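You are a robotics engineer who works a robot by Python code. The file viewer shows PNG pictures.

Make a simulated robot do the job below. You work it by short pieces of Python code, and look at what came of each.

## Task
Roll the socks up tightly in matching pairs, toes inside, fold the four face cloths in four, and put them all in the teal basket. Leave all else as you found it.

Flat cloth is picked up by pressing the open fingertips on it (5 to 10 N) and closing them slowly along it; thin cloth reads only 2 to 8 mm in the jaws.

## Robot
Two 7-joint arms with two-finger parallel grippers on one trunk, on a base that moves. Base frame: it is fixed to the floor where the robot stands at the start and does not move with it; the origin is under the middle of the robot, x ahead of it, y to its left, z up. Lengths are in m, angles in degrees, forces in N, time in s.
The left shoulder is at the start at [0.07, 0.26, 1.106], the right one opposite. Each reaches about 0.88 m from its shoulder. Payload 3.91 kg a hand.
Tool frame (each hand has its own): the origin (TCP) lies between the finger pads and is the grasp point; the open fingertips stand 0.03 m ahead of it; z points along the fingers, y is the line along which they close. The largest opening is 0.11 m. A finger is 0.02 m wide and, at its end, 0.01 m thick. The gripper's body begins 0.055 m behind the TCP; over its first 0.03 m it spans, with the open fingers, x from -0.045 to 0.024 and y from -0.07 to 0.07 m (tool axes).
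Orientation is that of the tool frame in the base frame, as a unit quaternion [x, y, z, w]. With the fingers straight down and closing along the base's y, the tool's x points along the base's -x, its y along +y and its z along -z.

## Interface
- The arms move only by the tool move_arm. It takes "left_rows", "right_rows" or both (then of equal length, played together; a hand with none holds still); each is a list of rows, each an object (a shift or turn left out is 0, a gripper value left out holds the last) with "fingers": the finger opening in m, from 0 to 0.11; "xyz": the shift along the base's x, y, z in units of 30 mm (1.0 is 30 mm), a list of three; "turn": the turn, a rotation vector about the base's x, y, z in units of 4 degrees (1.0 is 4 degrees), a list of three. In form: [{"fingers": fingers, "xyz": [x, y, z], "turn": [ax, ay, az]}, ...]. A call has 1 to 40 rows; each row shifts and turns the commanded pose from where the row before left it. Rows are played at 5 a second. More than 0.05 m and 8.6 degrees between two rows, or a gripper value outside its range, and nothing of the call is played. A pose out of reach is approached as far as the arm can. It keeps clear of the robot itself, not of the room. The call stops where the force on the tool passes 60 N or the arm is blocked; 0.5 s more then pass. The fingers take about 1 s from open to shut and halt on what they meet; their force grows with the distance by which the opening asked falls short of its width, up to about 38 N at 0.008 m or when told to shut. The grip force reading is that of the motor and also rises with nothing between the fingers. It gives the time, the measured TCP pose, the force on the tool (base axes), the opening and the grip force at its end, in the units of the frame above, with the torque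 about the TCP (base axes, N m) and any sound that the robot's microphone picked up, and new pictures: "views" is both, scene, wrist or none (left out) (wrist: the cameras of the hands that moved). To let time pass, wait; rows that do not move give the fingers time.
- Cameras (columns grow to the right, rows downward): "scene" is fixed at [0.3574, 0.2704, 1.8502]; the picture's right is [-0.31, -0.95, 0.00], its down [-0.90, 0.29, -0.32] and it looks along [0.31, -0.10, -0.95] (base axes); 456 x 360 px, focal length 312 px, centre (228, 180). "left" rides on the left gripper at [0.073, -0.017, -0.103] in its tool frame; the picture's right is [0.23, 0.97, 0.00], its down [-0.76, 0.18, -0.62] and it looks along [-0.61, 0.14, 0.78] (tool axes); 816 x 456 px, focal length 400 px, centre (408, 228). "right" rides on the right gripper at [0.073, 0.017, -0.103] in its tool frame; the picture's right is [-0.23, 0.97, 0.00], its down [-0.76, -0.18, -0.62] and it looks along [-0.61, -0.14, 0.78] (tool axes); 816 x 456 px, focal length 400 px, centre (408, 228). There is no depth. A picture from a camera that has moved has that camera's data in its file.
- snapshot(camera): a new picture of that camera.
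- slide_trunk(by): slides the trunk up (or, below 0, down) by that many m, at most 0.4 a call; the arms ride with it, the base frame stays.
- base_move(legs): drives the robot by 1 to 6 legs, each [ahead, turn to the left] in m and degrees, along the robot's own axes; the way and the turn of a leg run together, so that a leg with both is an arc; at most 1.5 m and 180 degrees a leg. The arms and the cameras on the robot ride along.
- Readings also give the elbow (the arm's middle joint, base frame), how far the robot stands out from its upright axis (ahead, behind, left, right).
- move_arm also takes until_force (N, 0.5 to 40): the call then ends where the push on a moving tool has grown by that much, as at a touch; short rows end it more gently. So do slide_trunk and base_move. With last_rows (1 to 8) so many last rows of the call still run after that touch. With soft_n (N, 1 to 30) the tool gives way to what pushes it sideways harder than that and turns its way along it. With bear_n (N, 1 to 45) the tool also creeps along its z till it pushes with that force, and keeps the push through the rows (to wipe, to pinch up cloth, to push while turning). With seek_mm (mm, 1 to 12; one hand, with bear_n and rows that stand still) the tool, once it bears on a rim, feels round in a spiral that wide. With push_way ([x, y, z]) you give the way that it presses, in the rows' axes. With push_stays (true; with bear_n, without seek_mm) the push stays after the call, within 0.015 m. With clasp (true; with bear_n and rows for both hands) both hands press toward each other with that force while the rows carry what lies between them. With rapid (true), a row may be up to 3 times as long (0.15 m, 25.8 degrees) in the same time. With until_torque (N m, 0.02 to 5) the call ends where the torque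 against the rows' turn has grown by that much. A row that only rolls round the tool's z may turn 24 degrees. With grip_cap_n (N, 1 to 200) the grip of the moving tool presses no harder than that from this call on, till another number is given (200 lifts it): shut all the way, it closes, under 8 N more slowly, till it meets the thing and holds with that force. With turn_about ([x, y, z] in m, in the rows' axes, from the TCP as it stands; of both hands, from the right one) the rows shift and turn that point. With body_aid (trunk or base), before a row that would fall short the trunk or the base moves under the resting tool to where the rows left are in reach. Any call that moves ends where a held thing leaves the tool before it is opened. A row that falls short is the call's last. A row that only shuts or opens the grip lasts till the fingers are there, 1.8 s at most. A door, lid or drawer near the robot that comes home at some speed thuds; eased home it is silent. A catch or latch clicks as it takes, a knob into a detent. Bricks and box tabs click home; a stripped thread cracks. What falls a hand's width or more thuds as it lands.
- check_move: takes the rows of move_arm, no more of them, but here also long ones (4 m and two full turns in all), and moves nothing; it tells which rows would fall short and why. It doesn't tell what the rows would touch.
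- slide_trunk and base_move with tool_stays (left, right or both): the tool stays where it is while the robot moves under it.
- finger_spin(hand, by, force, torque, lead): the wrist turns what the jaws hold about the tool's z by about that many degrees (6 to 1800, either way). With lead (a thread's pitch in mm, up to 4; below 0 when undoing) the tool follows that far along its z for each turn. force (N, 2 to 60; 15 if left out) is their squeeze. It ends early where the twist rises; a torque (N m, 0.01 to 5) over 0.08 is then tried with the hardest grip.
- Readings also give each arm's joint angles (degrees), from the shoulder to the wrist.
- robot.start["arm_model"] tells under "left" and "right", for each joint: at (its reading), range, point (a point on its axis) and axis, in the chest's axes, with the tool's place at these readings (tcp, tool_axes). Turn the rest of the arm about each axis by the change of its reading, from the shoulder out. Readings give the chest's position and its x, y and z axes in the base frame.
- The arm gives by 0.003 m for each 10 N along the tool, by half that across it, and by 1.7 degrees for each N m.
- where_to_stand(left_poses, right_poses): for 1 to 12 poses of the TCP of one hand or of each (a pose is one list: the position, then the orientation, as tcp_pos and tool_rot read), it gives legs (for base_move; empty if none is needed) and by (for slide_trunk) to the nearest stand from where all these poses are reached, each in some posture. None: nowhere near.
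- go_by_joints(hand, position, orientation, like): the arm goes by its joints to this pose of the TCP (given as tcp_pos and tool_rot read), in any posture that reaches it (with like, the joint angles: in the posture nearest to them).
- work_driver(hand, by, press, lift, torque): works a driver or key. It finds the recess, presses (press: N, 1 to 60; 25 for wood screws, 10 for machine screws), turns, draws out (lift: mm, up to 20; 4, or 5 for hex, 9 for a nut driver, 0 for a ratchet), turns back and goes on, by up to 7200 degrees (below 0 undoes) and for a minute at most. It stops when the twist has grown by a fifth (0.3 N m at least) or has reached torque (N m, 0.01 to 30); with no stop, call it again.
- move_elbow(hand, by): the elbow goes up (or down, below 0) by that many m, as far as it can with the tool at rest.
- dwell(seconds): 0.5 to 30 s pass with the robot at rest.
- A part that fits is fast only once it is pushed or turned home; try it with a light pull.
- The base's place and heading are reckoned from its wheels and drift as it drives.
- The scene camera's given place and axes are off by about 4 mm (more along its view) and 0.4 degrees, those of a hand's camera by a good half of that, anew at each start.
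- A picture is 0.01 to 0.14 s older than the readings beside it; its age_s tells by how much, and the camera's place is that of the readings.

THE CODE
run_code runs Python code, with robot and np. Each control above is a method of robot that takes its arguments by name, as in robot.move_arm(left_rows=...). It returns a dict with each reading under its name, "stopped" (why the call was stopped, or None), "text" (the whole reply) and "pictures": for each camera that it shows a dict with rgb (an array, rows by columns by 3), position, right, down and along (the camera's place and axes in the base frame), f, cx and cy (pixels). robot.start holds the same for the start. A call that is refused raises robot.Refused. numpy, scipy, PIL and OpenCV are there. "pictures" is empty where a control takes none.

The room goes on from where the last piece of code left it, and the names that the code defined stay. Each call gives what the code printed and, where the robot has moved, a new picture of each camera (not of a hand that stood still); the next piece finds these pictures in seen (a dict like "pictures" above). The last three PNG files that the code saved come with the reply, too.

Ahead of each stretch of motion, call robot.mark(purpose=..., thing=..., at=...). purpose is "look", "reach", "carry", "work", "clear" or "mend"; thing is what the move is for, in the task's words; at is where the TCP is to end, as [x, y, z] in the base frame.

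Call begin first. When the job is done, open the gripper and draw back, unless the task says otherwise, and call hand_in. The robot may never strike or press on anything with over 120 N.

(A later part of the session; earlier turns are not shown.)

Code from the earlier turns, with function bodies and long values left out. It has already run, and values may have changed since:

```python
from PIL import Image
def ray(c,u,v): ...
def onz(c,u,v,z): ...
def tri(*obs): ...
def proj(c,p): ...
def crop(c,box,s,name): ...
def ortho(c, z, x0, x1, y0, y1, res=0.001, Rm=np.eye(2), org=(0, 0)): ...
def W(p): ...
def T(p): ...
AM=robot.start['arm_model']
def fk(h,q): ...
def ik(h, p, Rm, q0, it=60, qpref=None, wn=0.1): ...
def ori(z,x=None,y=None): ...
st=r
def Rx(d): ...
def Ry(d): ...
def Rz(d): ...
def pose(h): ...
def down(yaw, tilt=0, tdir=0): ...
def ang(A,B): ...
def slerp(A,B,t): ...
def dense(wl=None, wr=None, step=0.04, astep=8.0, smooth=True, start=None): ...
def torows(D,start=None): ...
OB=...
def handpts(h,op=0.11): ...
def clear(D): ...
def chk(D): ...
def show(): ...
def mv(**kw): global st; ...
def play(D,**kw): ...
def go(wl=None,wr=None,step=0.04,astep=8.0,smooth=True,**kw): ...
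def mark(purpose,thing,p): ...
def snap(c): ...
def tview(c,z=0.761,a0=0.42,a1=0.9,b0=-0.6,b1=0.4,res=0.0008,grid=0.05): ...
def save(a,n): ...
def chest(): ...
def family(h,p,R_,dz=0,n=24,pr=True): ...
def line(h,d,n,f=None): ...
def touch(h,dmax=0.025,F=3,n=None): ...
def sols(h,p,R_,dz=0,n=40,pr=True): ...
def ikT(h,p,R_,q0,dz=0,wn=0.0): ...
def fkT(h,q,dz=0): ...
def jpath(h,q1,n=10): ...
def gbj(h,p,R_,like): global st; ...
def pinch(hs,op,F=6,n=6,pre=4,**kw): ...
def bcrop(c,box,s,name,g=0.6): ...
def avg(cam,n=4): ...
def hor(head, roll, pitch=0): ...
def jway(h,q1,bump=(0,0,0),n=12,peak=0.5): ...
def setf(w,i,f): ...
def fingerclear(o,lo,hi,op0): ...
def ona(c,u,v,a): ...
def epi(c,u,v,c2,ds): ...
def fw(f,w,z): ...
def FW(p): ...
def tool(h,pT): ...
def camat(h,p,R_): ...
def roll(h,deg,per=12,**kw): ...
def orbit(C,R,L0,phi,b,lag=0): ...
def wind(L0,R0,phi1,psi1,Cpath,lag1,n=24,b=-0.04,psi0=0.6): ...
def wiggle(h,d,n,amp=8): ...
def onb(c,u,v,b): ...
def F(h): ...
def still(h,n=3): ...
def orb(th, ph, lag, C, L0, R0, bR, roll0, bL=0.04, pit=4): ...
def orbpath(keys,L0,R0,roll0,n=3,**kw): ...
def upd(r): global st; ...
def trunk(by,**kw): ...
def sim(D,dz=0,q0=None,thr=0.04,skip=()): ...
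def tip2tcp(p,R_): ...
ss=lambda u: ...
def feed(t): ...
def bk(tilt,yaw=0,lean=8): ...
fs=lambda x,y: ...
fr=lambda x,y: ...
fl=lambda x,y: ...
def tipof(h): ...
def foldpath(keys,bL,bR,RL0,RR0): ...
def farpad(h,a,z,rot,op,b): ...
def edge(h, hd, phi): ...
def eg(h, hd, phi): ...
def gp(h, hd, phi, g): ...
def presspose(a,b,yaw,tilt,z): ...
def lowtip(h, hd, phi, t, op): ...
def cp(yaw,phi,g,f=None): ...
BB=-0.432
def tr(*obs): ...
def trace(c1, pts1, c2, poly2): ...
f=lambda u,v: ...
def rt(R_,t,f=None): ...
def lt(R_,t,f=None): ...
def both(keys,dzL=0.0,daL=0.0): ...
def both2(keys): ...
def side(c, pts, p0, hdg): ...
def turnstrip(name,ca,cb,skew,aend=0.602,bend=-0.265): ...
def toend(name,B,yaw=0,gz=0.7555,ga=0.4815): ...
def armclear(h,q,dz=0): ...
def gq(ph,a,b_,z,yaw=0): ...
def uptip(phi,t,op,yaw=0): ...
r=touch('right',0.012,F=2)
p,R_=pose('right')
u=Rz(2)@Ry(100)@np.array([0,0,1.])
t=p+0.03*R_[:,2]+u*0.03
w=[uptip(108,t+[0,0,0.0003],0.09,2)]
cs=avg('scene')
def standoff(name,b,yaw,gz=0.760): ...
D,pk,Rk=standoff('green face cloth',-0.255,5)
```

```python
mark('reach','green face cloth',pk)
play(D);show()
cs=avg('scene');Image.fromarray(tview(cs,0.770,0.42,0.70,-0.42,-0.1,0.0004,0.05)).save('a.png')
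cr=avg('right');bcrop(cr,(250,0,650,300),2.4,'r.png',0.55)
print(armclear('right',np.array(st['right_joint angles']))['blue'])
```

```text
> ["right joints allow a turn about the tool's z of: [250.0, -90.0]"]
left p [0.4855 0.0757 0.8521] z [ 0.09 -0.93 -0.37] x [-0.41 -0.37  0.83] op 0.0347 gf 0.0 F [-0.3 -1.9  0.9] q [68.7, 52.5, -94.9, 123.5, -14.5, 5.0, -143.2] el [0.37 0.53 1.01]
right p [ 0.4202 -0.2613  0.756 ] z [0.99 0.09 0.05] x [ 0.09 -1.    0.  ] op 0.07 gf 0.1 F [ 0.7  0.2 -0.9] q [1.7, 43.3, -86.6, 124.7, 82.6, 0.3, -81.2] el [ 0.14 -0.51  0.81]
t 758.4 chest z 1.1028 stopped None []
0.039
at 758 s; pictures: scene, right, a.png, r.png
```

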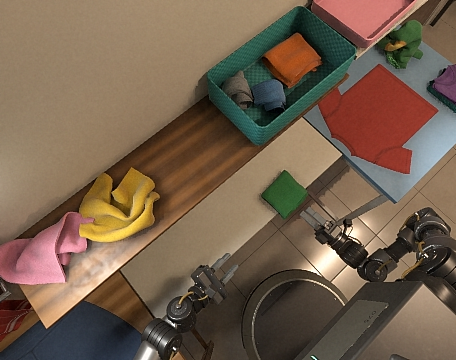

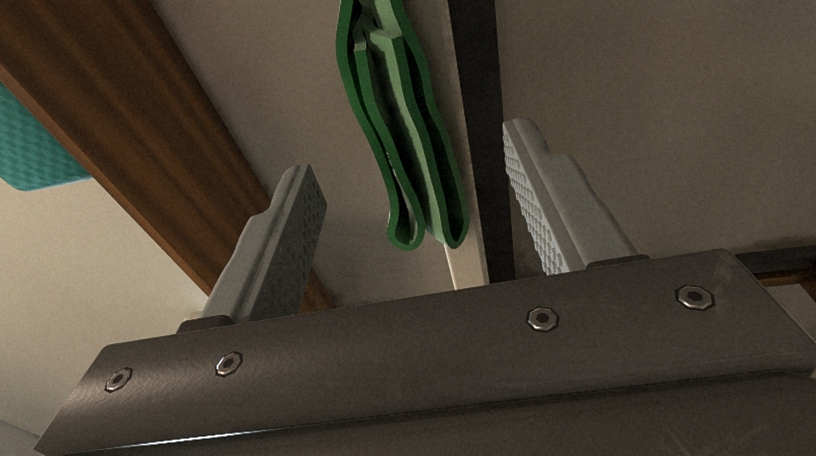

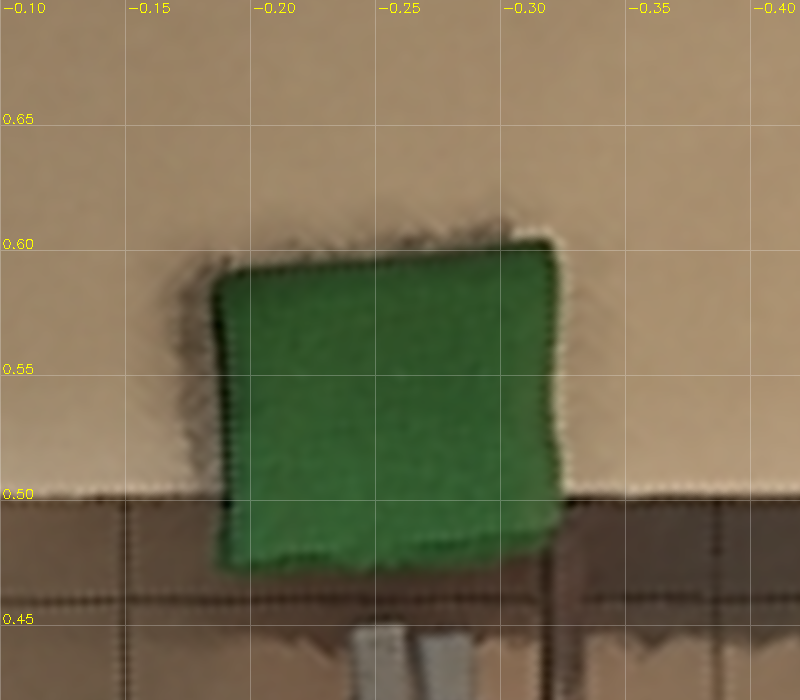

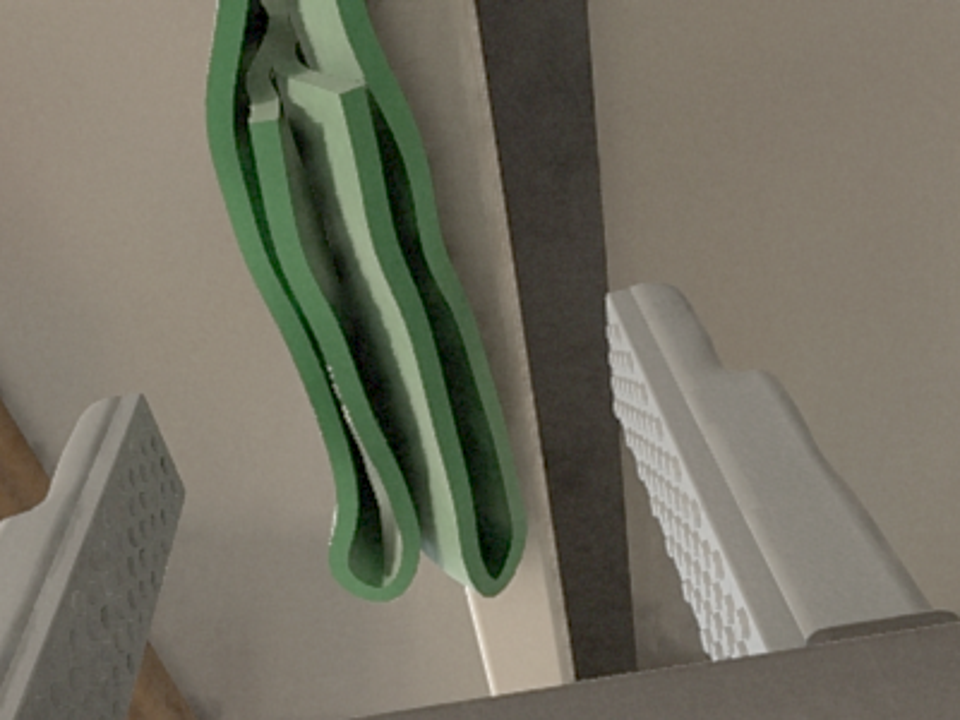

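```python
def pickfolded(name,pk,Rk,b):
    go(None,[(pk,Rk,0.06)],step=0.014)
    mark('carry',name,(0.72,BB,1.18))
    mv(right_rows=[{'fingers':0.0},{}]);print('grip',st['right_opening'],st['right_finger_force'],st['right_wrist_force'])
    wU=[cp(8,6,(0.482,b,0.785)),cp(34,26,(0.497,b-0.02,0.84)),cp(45,55,(0.52,-0.35,0.90)),cp(28,72,(0.535,-0.42,0.98))]
    DU=dense(None,wU,step=0.025,astep=7);chk(DU);sim(DU);return DU
DU=pickfolded('green face cloth',pk,Rk,-0.255)
```

```text
> ["right joints allow a turn about the tool's z of: [250.0, -90.0]"]
  > ["right joints allow a turn about the tool's z of: [250.0, -90.0]"]
grip 0.0085 37.5 [-0.1, -0.1, 5.0]
rows 15 clear {} | every row is in reach
right q [ 123.   67. -102.  118.  -84.   13.   24.] el [ 0.28 -0.61  1.19] err 0.0 margin 0 {'table': (0.01, 0), 'blue': (0.03, 0)}
at 762 s; pictures: scene, right
```

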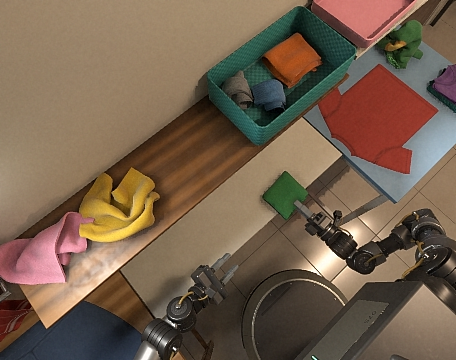

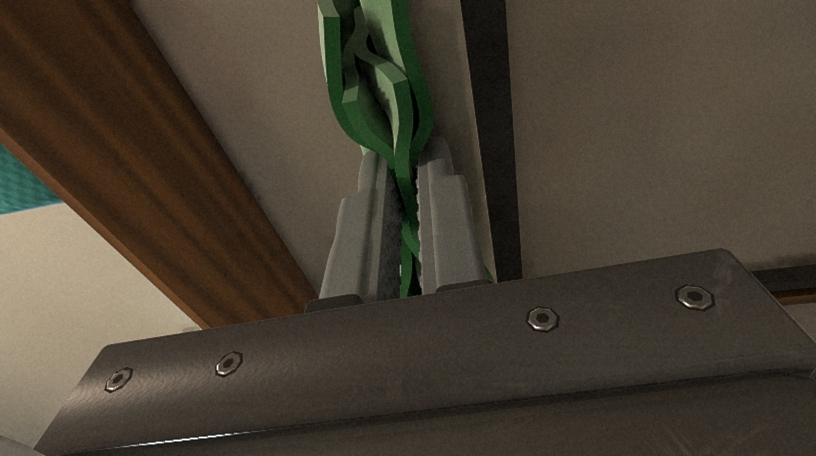

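```python
def carryup(DU,ga=0.79,gz=1.275):
    r=play(DU)
    if r['stopped']:return
    trunk(0.25)
    wV=[cp(14,70,(0.56,-0.43,1.32)),cp(0,62,(0.66,BB,1.355)),cp(0,62,(ga-0.03,BB,1.335)),cp(0,68,(ga,BB,gz))]
    DV=dense(None,wV,step=0.028,astep=7);c=clear(DV);print(c);sim(DV);t=robot.check_move(**torows(DV))['text'];print(t)
    if 'every row' in t and min([v[0] for v in c.values()]+[1])>0.01:play(DV)
    show()
carryup(DU)
cs=avg('scene');bcrop(cs,(200,0,380,150),5,'s.png',0.7)
```

```text
> ["right joints allow a turn about the tool's z of: [140.0, -190.0]"]
  > ['trunk travel left (down, up): [-0.863, 0.077]']
{('right', 'wall'): (0.018, 13)}
right q [ 118.   28. -124.   47.  -70.   25.   22.] el [ 0.44 -0.43  1.5 ] err 0.0 margin 0 {'wall': (0.018, 13)}
every row is in reach
  > ["right joints allow a turn about the tool's z of: [160.0, -210.0]"]
left p [0.4867 0.0762 1.1016] z [ 0.09 -0.93 -0.37] x [-0.41 -0.37  0.83] op 0.0347 gf 0.0 F [-0.2 -2.   0.3] q [68.9, 52.6, -95.1, 123.4, -14.3, 5.0, -143.2] el [0.37 0.53 1.26]
right p [ 0.7844 -0.4312  1.2921] z [ 0.37  0.   -0.93] x [-0. -1. -0.] op 0.0085 gf 37.7 F [-0.4 -0.8 -0.2] q [119.5, 27.6, -128.3, 49.2, -66.6, 27.2, 25.1] el [ 0.44 -0.43  1.51]
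t 772.8 chest z 1.3528 stopped None []
at 773 s; pictures: scene, right, left, s.png
```

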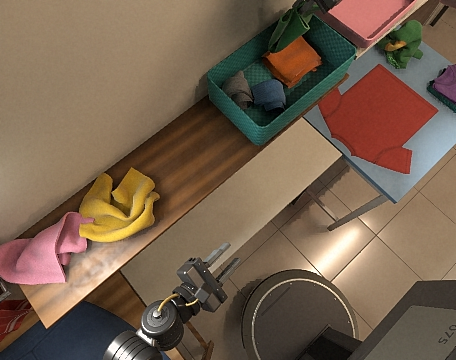

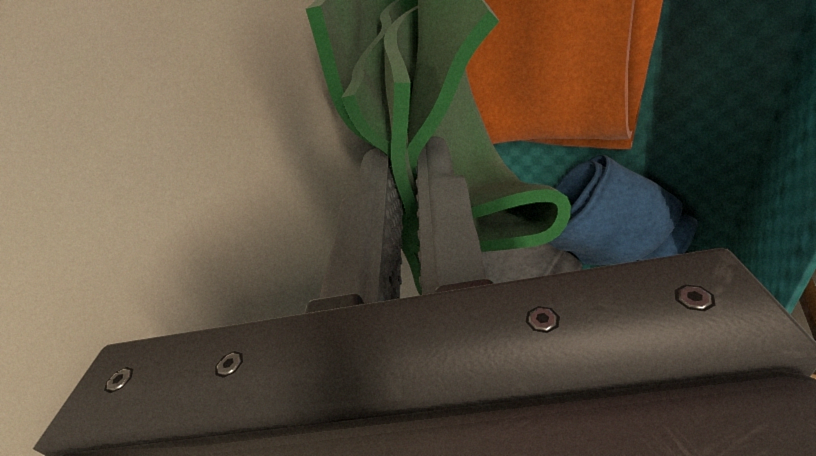

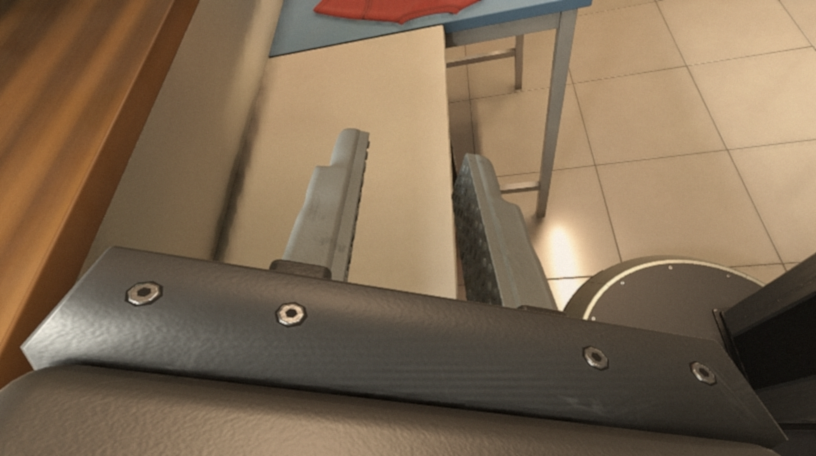

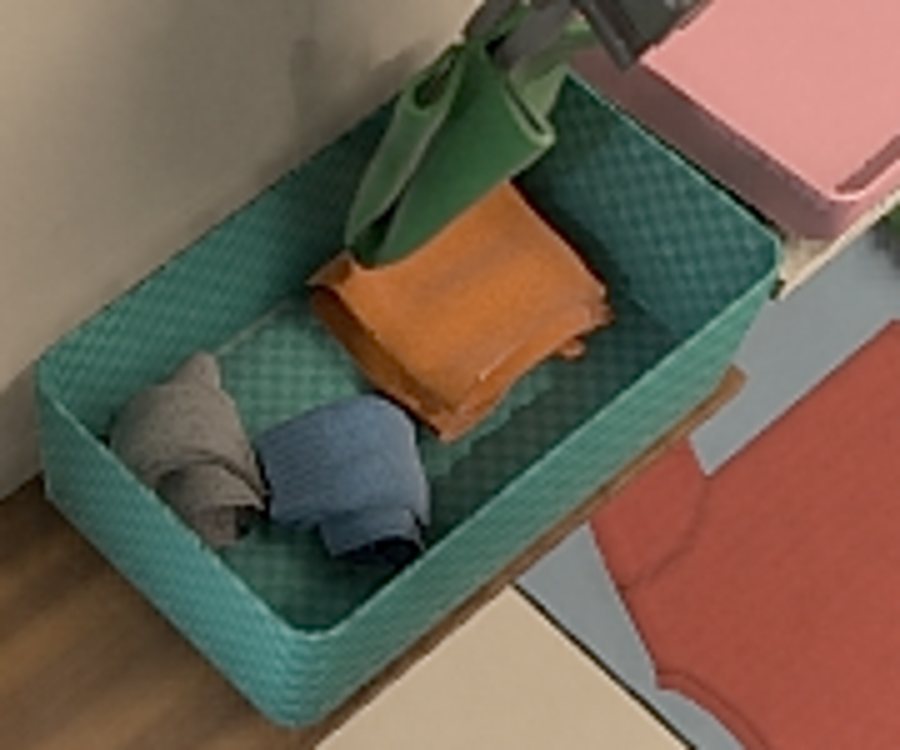

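```python
from PIL import Image
for c in ['scene','right','left']:
    p=snap(c)
    im=Image.fromarray(p['rgb'])
    if c=='scene': im=im.resize((1368,1080),Image.LANCZOS)
    im.save(f'/tmp/s_{c}.png')
```

```text
at 774 s; pictures: s_scene.png, s_right.png, s_left.png
```

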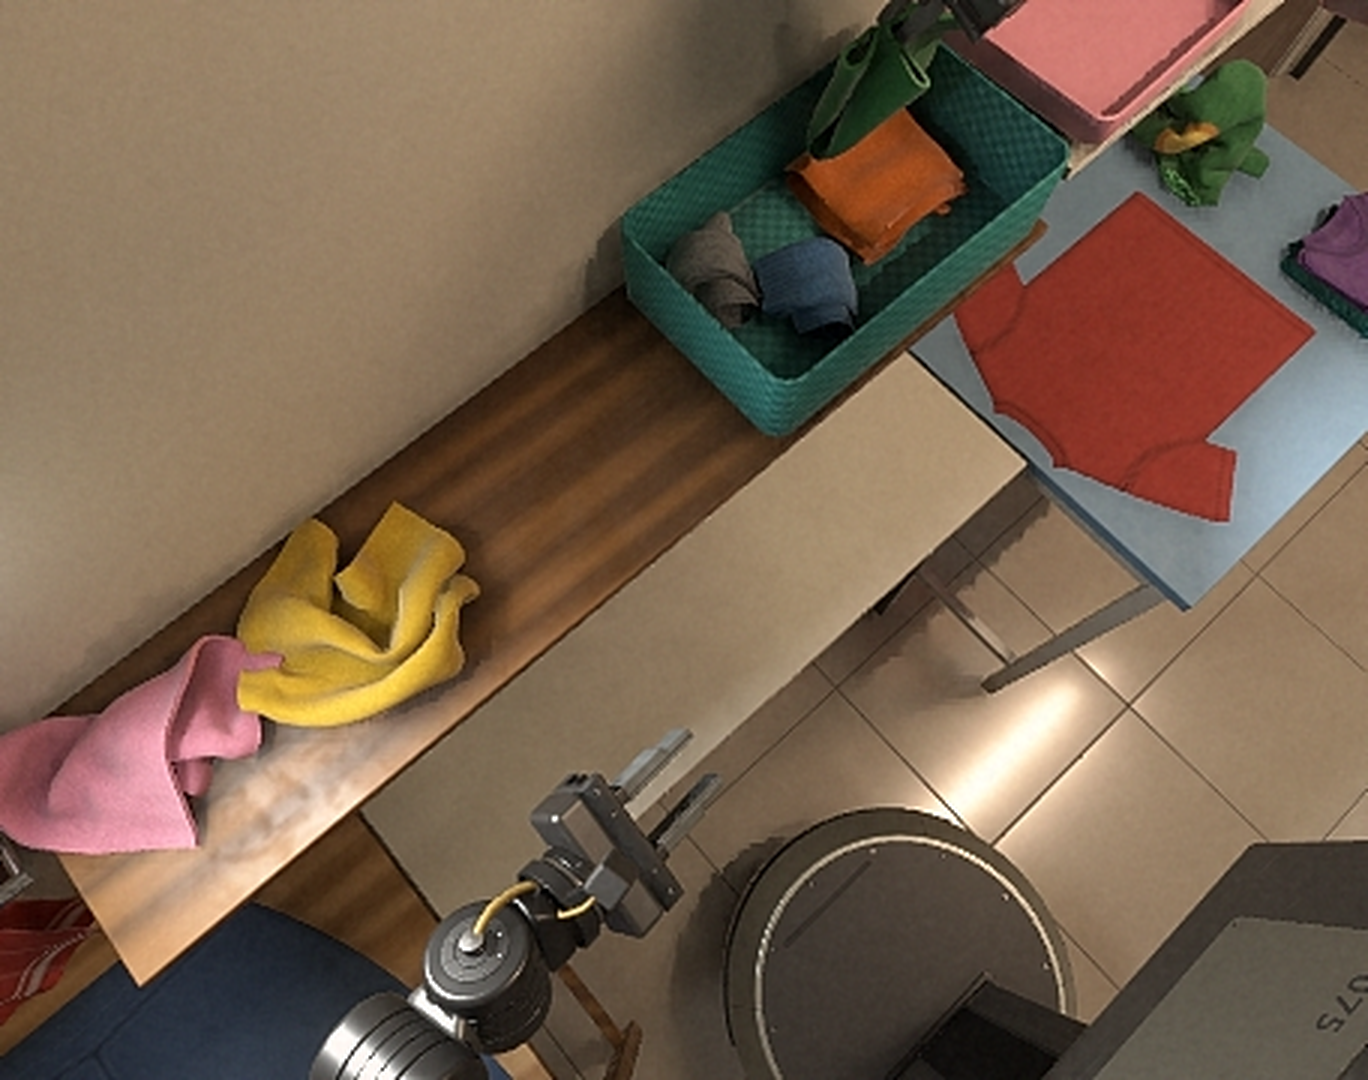

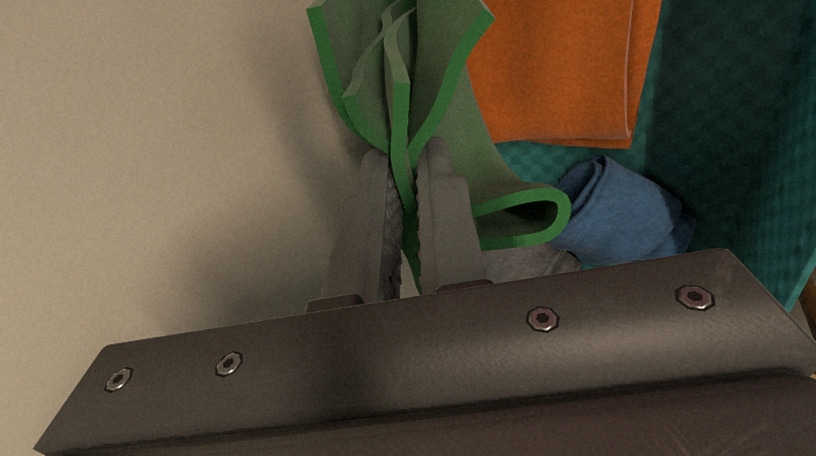

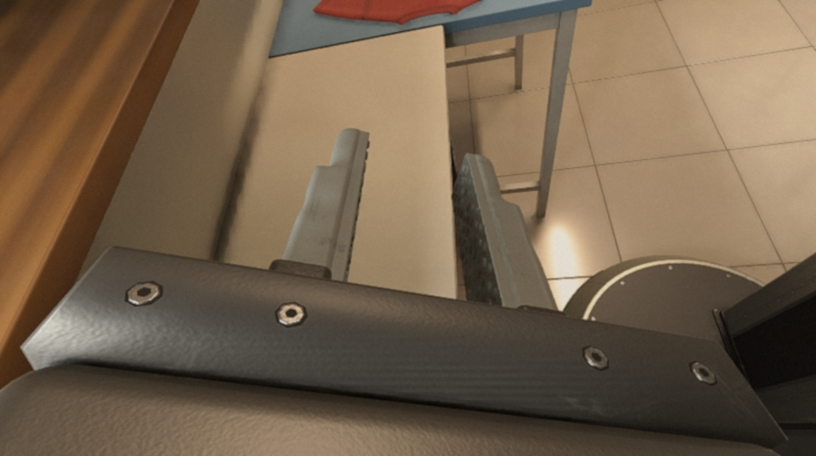

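```python
print(OB)
show()
cs=avg('scene');bcrop(cs,(230,0,370,130),8,'/tmp/a.png')
```

```text
{'table': ([0.505, -0.535, 0.738], [0.85, 0.345, 0.76]), 'shelf': ([0.628, -0.55, 1.085], [0.87, 0.48, 1.105]), 'wall': ([0.846, -2, 0], [1.2, 2, 2.5]), 'wood': ([-0.2, 0.345, 0.7], [0.86, 1.2, 0.758]), 'blue': ([0.245, -1.5, 0.7], [0.86, -0.535, 0.76]), 'bFront': ([0.641, -0.523, 1.1], [0.649, -0.182, 1.202]), 'bBack': ([0.842, -0.523, 1.1], [0.85, -0.182, 1.202]), 'bLeft': ([0.643, -0.182, 1.1], [0.85, -0.175, 1.202]), 'bRight': ([0.643, -0.525, 1.1], [0.85, -0.515, 1.202])}
left p [0.4867 0.0762 1.1016] z [ 0.09 -0.93 -0.37] x [-0.41 -0.37  0.83] op 0.0347 gf 0.0 F [-0.2 -2.   0.3] q [68.9, 52.6, -95.1, 123.4, -14.3, 5.0, -143.2] el [0.37 0.53 1.26]
right p [ 0.7844 -0.4312  1.2921] z [ 0.37  0.   -0.93] x [-0. -1. -0.] op 0.0085 gf 37.7 F [-0.4 -0.8 -0.2] q [119.5, 27.6, -128.3, 49.2, -66.6, 27.2, 25.1] el [ 0.44 -0.43  1.51]
t 772.8 chest z 1.3528 stopped None []
at 774 s; pictures: a.png
```

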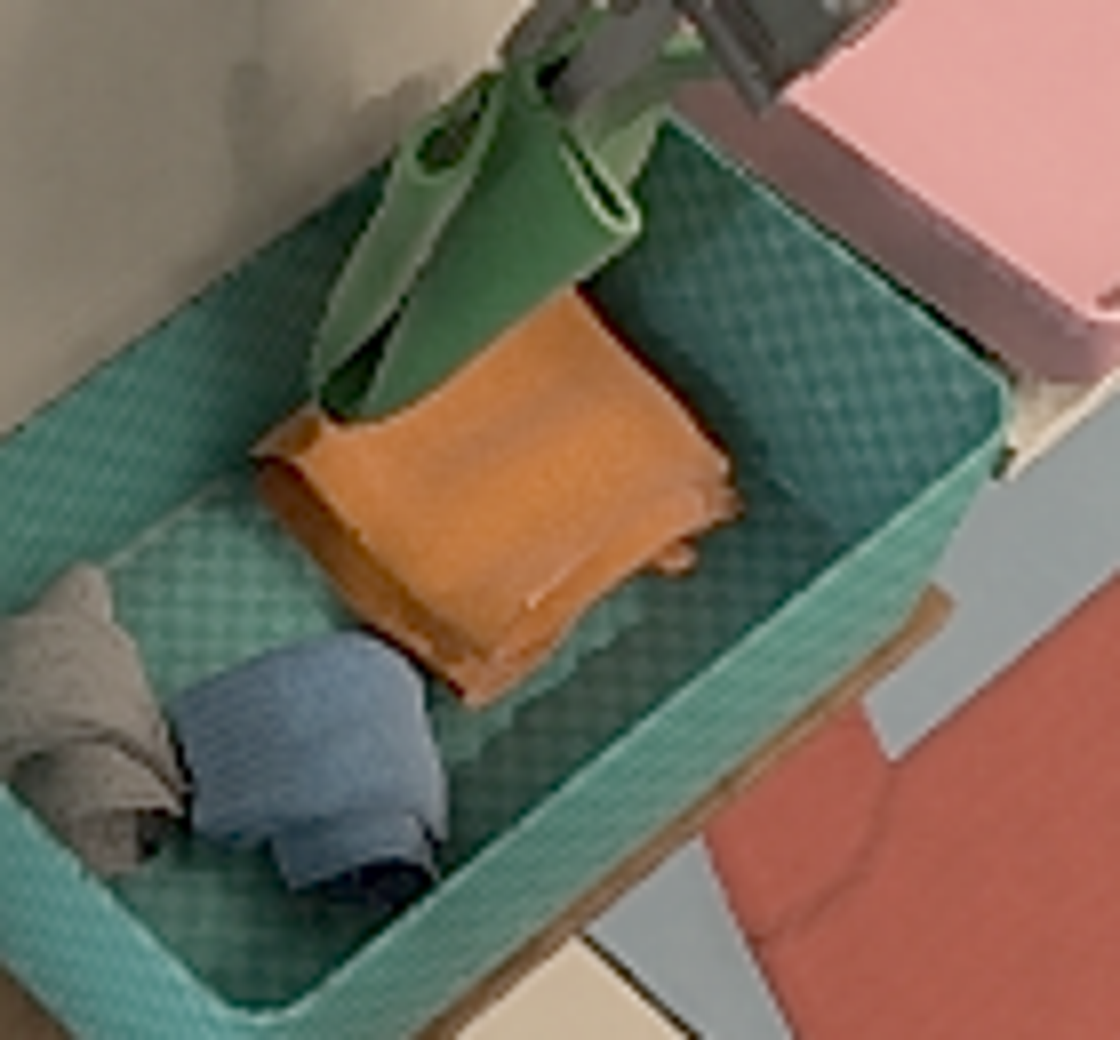

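```python
w=[cp(0,68,(0.792,BB,1.25)),cp(0,69,(0.786,BB,1.232)),cp(0,73,(0.755,BB,1.21)),cp(0,77,(0.732,BB,1.185)),cp(0,80,(0.721,BB,1.164))]
D=dense(None,w,step=0.012,astep=5);chk(D);sim(D)
mark('carry','green face cloth',w[-1][0]);play(D);show()
cs=avg('scene');bcrop(cs,(230,0,370,130),8,'/tmp/a.png')
```

```text
rows 12 clear {('right', 'wall'): (0.017, 0), ('right', 'bFront'): (0.022, 11)} | every row is in reach
right q [ 114.   35. -126.   66.  -68.   21.   31.] el [ 0.43 -0.47  1.47] err 0.0 margin 16 {'wall': (0.017, 0), 'bFront': (0.022, 11), 'shelf': (0.037, 11)}
  > ["right joints allow a turn about the tool's z of: [150.0, -210.0]"]
left p [0.4858 0.0759 1.102 ] z [ 0.09 -0.93 -0.37] x [-0.41 -0.37  0.83] op 0.0347 gf 0.0 F [-0.4 -1.8  0.9] q [68.9, 52.5, -95.1, 123.4, -14.3, 5.1, -143.2] el [0.37 0.53 1.26]
right p [ 0.7172 -0.4324  1.1819] z [ 0.18 -0.   -0.98] x [-0.01 -1.    0.  ] op 0.0082 gf 37.6 F [-0.1 -0.6  0.6] q [114.3, 35.2, -126.9, 66.7, -67.8, 21.4, 32.5] el [ 0.43 -0.47  1.47]
t 776.7 chest z 1.3529 stopped None []
at 777 s; pictures: scene, right, a.png
```

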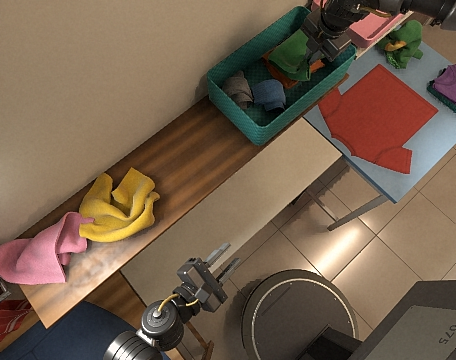

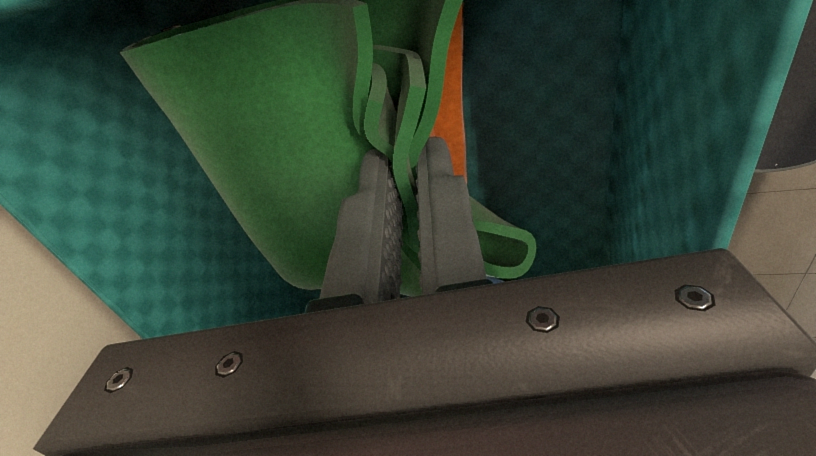

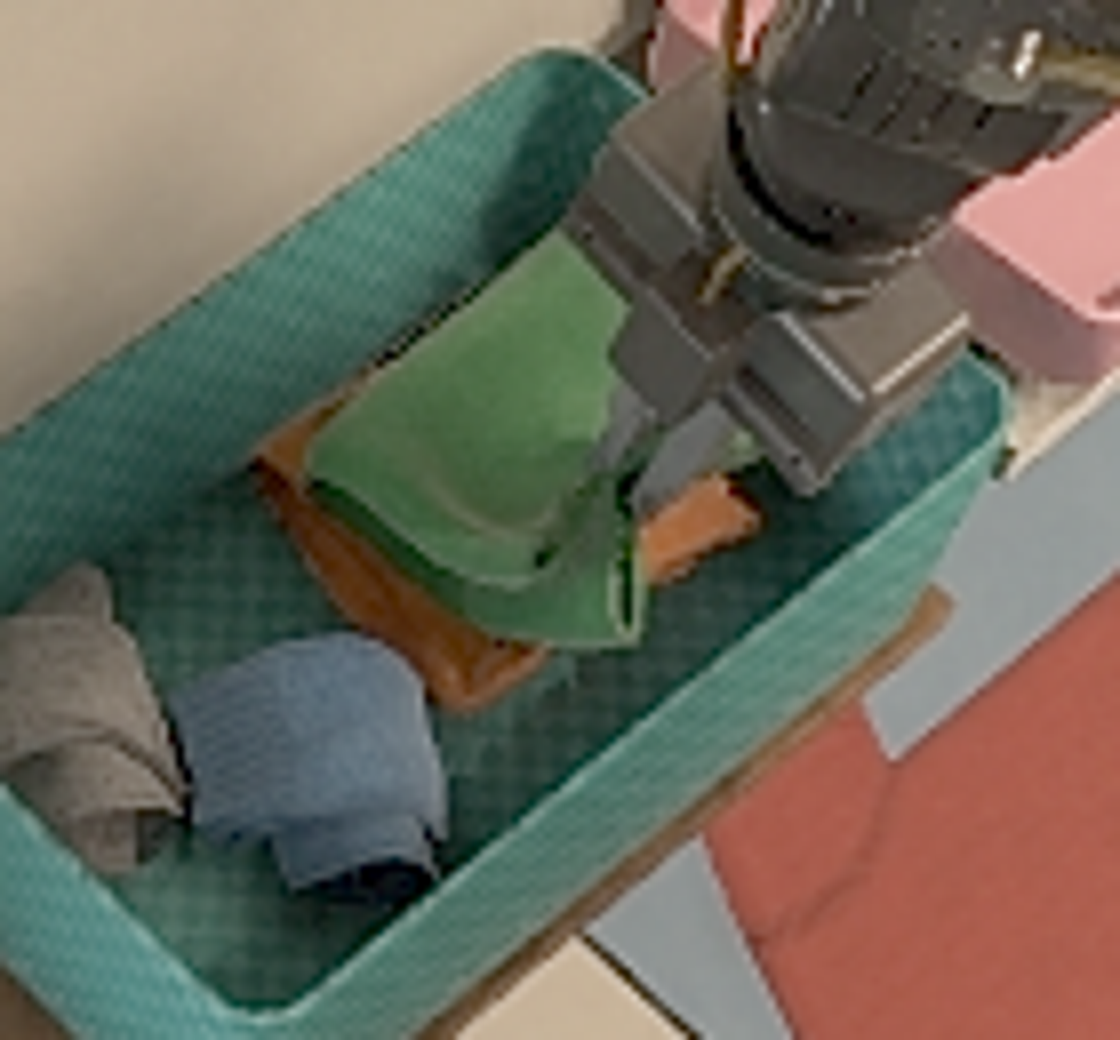

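```python
p,R_=pose('right')
R86=eg('right',0,86)
w=[(p+[-0.016,0,-0.001],R86,0.05),(p+[-0.018,0,-0.001],R86,0.05)]
D=dense(None,w,step=0.008,astep=3);print(clear(D))
w2=[(p+[-0.02,0,0.04],R86,0.05),(p+[-0.05,0.0,0.085],eg('right',8,86),0.05),(np.array([0.60,-0.40,1.30]),eg('right',25,88),0.05)]
D2=dense(None,w2,step=0.022,start={'right':w[-1]});print(clear(D2))
DD={'right':D['right']+D2['right']};sim(DD);chk(DD)
mark('clear','green face cloth',w2[-1][0]);play(DD);show()
cs=avg('scene');bcrop(cs,(230,0,370,130),8,'/tmp/a.png')
```

```text
{('right', 'bFront'): (0.025, 0)}
{}
right q [ 128.   50. -117.   83.  -80.   43.   34.] el [ 0.35 -0.55  1.5 ] err 0.0 margin 4 {'shelf': (0.036, 1), 'bFront': (0.025, 0)}
rows 12 clear {('right', 'bFront'): (0.025, 0)} | every row is in reach
  > ["right joints allow a turn about the tool's z of: [140.0, -210.0]"]
left p [0.4855 0.0754 1.1022] z [ 0.09 -0.92 -0.37] x [-0.41 -0.37  0.83] op 0.0347 gf 0.1 F [-0.3 -2.4  0.5] q [69.0, 52.6, -95.1, 123.5, -14.3, 5.0, -143.1] el [0.37 0.53 1.26]
right p [ 0.5991 -0.4009  1.301 ] z [ 0.03  0.42 -0.91] x [ 0.02 -0.91 -0.42] op 0.05 gf 0.1 F [ 0.  -1.   0.3] q [132.1, 49.0, -125.1, 83.8, -74.7, 46.6, 35.9] el [ 0.34 -0.54  1.52]
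t 779.5 chest z 1.3523 stopped None []
at 780 s; pictures: scene, right, a.png
```

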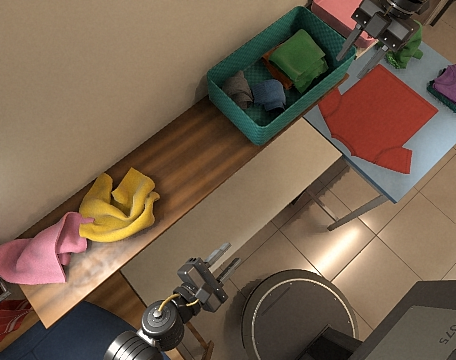

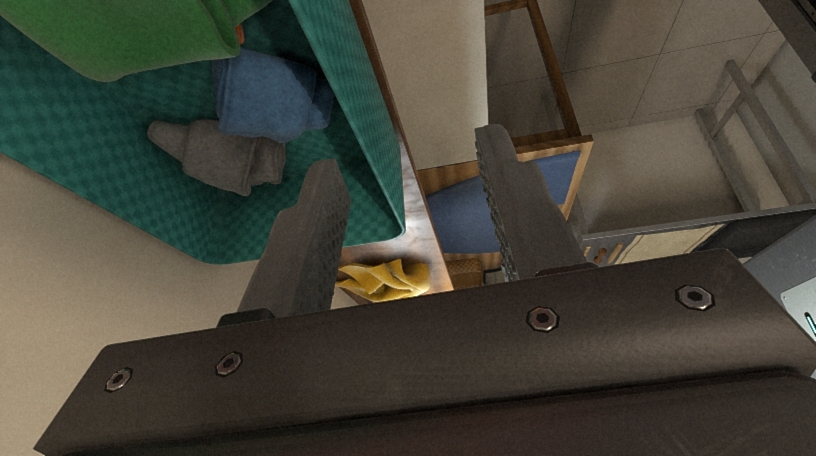

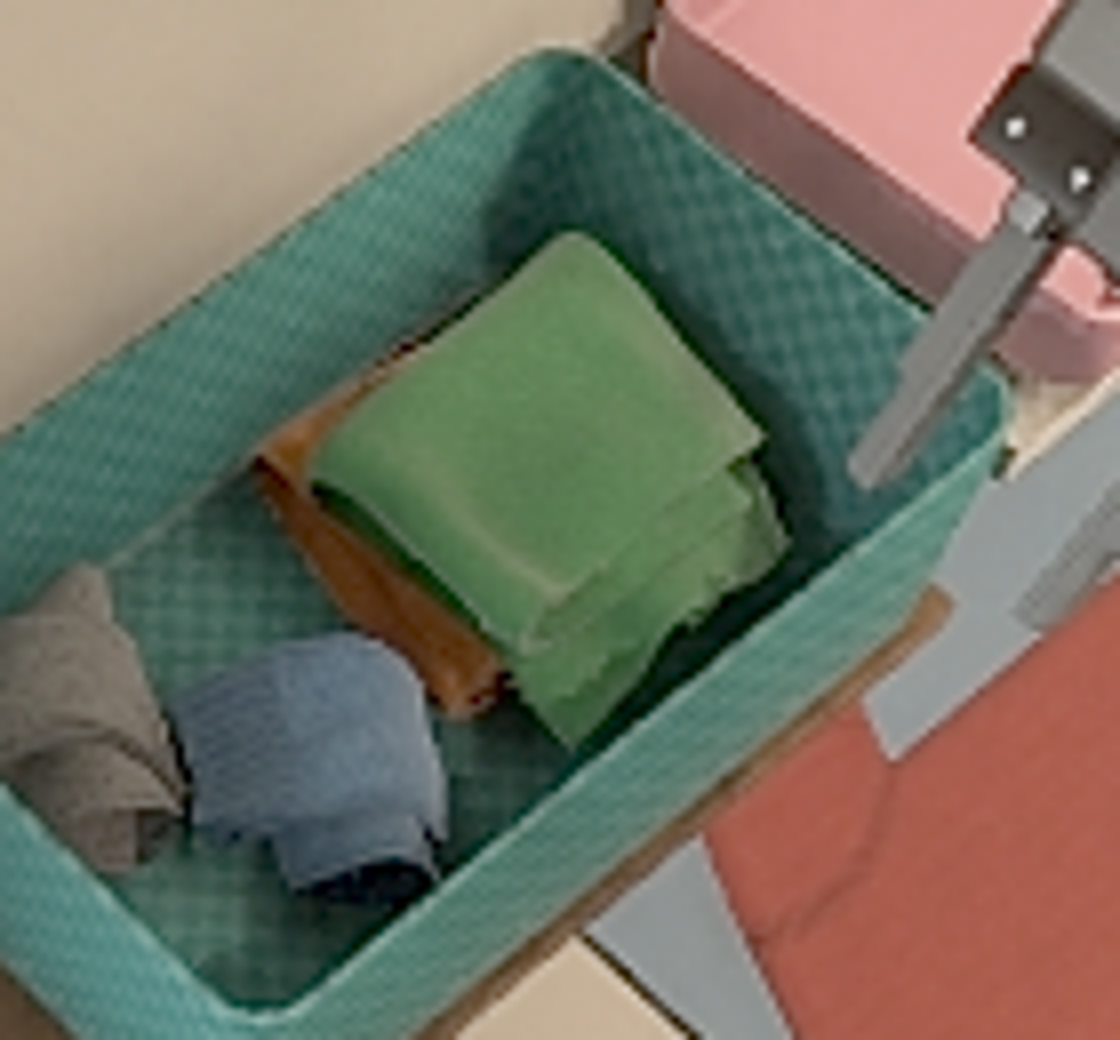

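```python
cs=avg('scene',8)
def gam(c,g=0.6):
    c=dict(c);c['rgb']=(255*(c['rgb']/255.)**g).astype(np.uint8);return c
Image.fromarray(tview(gam(cs),z=1.14,a0=0.62,a1=0.87,b0=-0.55,b1=-0.25,res=0.0003,grid=0.02)).save('/tmp/a.png')
def px(x,y,box=(230,0),s=8): return box[0]+x/s,box[1]+y/s
for nm,(x,y),z in [('top FL',(525,645),1.135),('top FR',(762,437),1.138),('top BR',(572,232),1.15),('top BL',(312,480),1.15),('bot FL',(570,748),1.112),('bot FR',(788,545),1.115),('mid FR',(748,460),1.13)]:
    print(nm,T(onz(cs,*px(x,y),z)).round(3))
cr=avg('right');bcrop(cr,(0,0,408,228),3,'/tmp/b.png')
```

```text
top FL [ 0.711 -0.381  1.135]
top FR [ 0.716 -0.502  1.138]
top BR [ 0.817 -0.507  1.15 ]
top BL [ 0.8   -0.363  1.15 ]
bot FL [ 0.68  -0.378  1.112]
bot FR [ 0.687 -0.494  1.115]
mid FR [ 0.716 -0.498  1.13 ]
at 780 s; pictures: a.png, b.png
```

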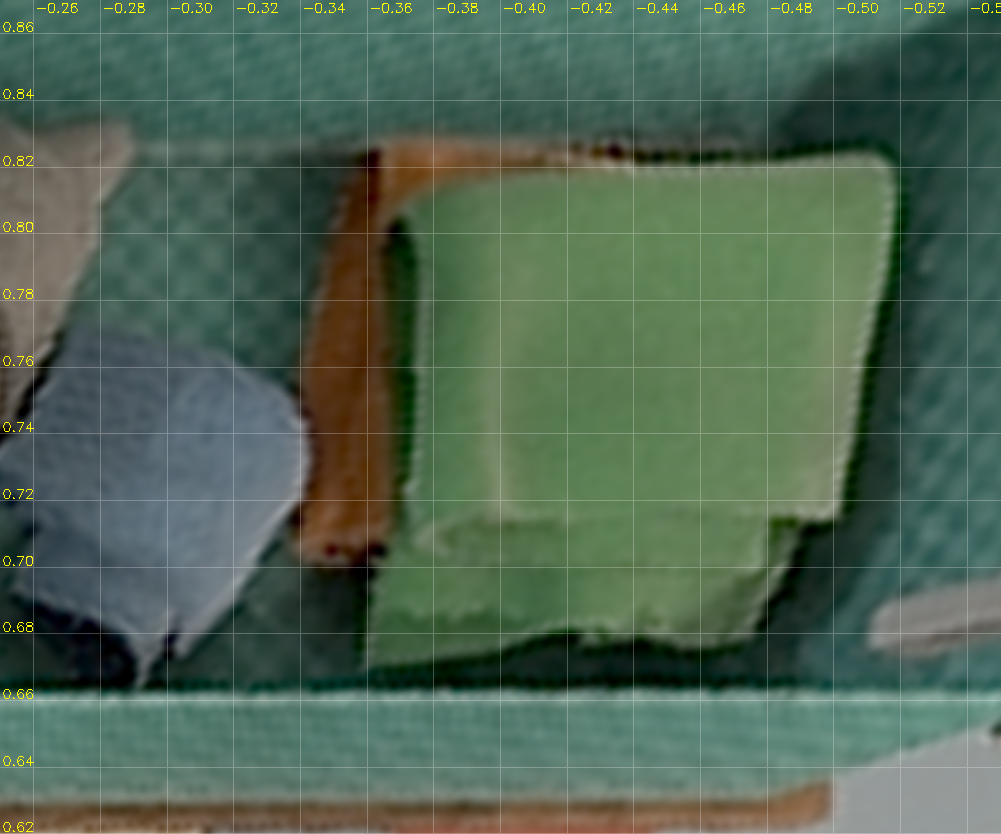

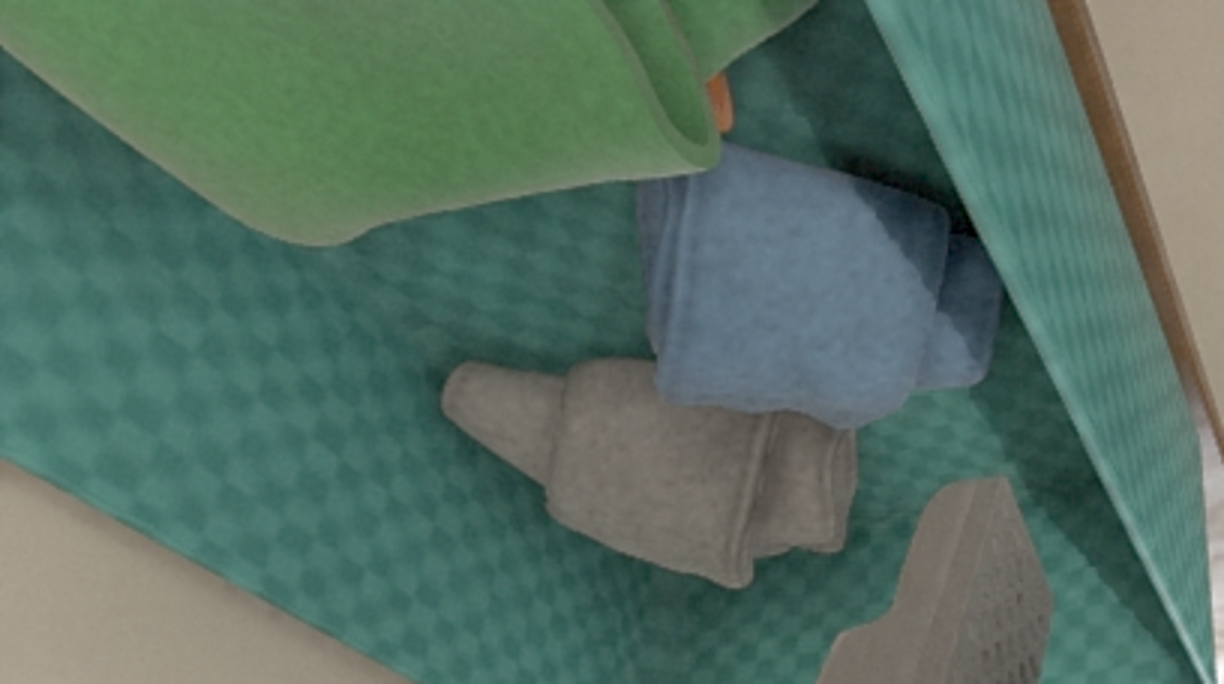

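```python
print(AM['right']['range'])
Rm=down(180,8,0)
print(Rm.round(2))
p,R_=pose('right')
w=[((0.66,-0.43,1.275),slerp(R_,Rm,0.6),0.024),((0.715,-0.445,1.215),Rm,0.024)]
D=dense(None,w,step=0.025,astep=8);chk(D);sim(D)
D2=dense(None,w+[((0.737,-0.445,1.157),Rm,0.024),((0.70,-0.445,1.15),Rm,0.024)],step=0.025,astep=8);chk(D2);sim(D2)
```

```text
[[-66.0, 170.0], [-23.0, 147.0], [-147.0, 147.0], [2.0, 144.0], [-84.0, 84.0], [-115.0, 115.0], [-172.0, 172.0]]
[[-0.99  0.    0.14]
 [ 0.    1.    0.  ]
 [-0.14  0.   -0.99]]
rows 12 clear {} | every row is in reach
right q [ 114.   34. -122.   58.  -78.   24.  113.] el [ 0.44 -0.46  1.47] err 0.0 margin 6 {'bFront': (0.032, 7)}
rows 16 clear {('right', 'bRight'): (0.0, 15), ('right', 'bFront'): (0.02, 15)} | every row is in reach
right q [ 109.   39. -119.   67.  -72.   16.  119.] el [ 0.43 -0.49  1.44] err 0.0 margin 7 {'bFront': (0.02, 15), 'bRight': (0.0, 15), 'shelf': (0.005, 15)}
at 780 s; pictures: scene
```

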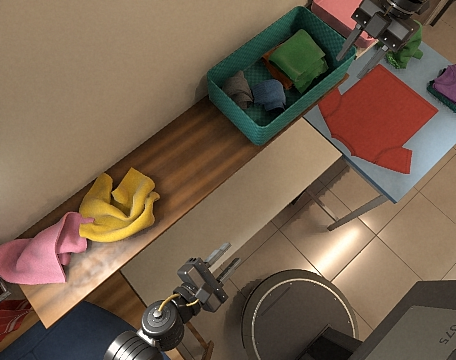

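```python
Rm=down(180,5,0)
p,R_=pose('right')
w=[((0.66,-0.425,1.275),slerp(R_,Rm,0.6),0.026),((0.722,-0.437,1.205),Rm,0.026)]
D=dense(None,w,step=0.025,astep=8);chk(D)
mark('mend','green face cloth',w[-1][0]);play(D);show()
cr=avg('right');bcrop(cr,(108,0,708,340),2,'/tmp/b.png')
```

```text
rows 12 clear {} | every row is in reach
  > ["right joints allow a turn about the tool's z of: [60.0, -290.0]"]
left p [0.4856 0.0756 1.1021] z [ 0.09 -0.93 -0.37] x [-0.41 -0.37  0.83] op 0.0347 gf 0.1 F [-0.6 -2.4  0.8] q [68.9, 52.5, -95.1, 123.4, -14.3, 5.0, -143.2] el [0.37 0.53 1.26]
right p [ 0.7221 -0.436   1.2046] z [ 0.09 -0.   -1.  ] x [-1.   -0.   -0.09] op 0.0258 gf 0.0 F [ 0.1 -0.7  0.4] q [112.6, 29.1, -126.2, 51.6, -77.5, 28.6, 110.7] el [ 0.45 -0.43  1.47]
t 782.5 chest z 1.3529 stopped None []
at 783 s; pictures: scene, right, b.png
```

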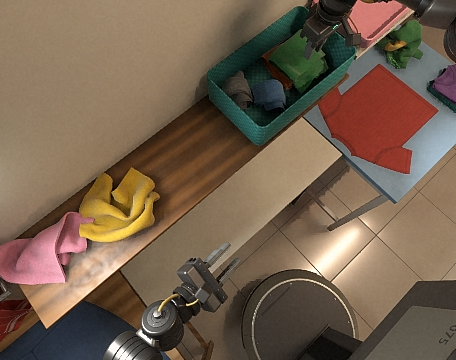

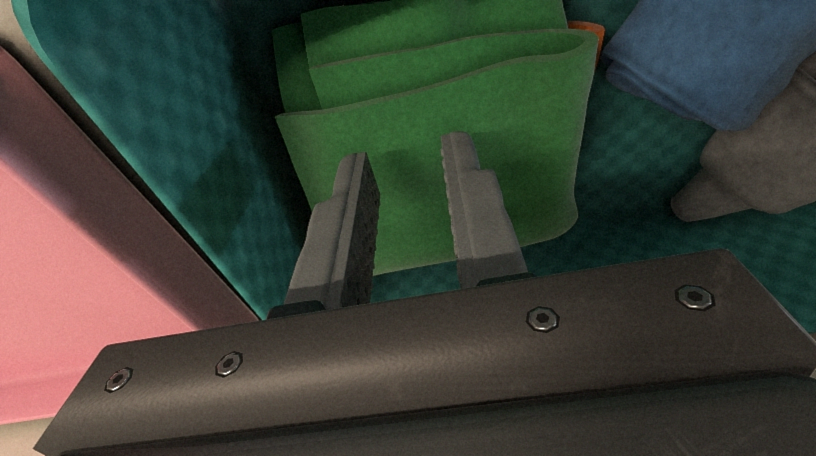

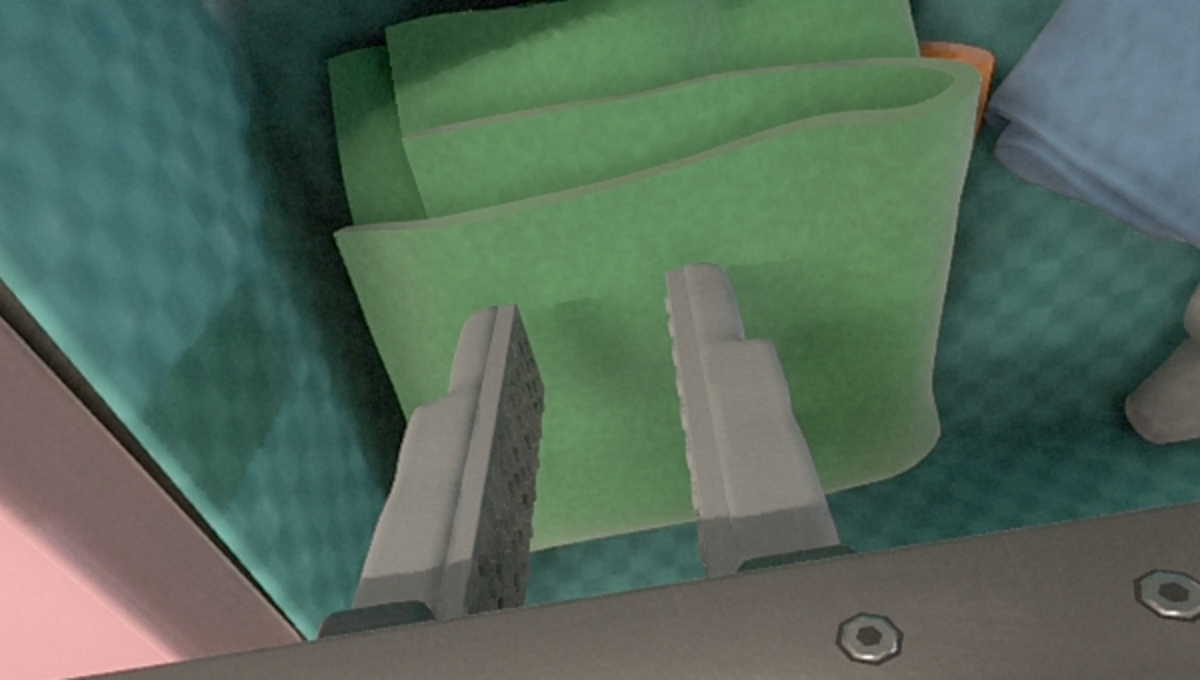

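```python
print('L1',tr((cr,276,117),(cs,*px(763,437))))
print('L1 left',tr((cr,590,40),(cs,*px(525,648))))
print('L4',tr((cr,273,29),(cs,*px(788,545))))
for nm,uv,zs in [('L1',(276,117),(1.135,1.142)),('L1mid',(440,83),(1.13,1.136)),('L2',(310,68),(1.126,1.132)),('L2mid',(440,43),(1.126,1.13)),('L3',(301,14),(1.113,1.12)),('L4',(273,29),(1.109,1.115)),('or',(602,25),(1.112,1.12))]:
    print(nm,[T(onz(cr,*uv,z)).round(3) for z in zs])
Image.fromarray(tview(gam(cr),z=1.13,a0=0.65,a1=0.85,b0=-0.55,b1=-0.30,res=0.00025,grid=0.02)).save('/tmp/a.png')
bcrop(cs,(290,40,340,100),18,'/tmp/c.png')
```

```text
L1 (array([ 0.7066, -0.4864,  1.155 ]), [0.0025, 0.0025])
L1 left (array([ 0.7024, -0.366 ,  1.1551]), [0.0003, 0.0003])
L4 (array([ 0.68  , -0.48  ,  1.1324]), [0.0011, 0.0011])
L1 [array([ 0.713, -0.495,  1.135]), array([ 0.71 , -0.492,  1.142])]
L1mid [array([ 0.717, -0.42 ,  1.13 ]), array([ 0.714, -0.42 ,  1.136])]
L2 [array([ 0.699, -0.474,  1.126]), array([ 0.697, -0.472,  1.132])]
L2mid [array([ 0.701, -0.417,  1.126]), array([ 0.7  , -0.417,  1.13 ])]
L3 [array([ 0.681, -0.473,  1.113]), array([ 0.679, -0.471,  1.12 ])]
L4 [array([ 0.684, -0.489,  1.109]), array([ 0.683, -0.486,  1.115])]
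or [array([ 0.715, -0.346,  1.112]), array([ 0.712, -0.349,  1.12 ])]
at 783 s; pictures: a.png, c.png
```

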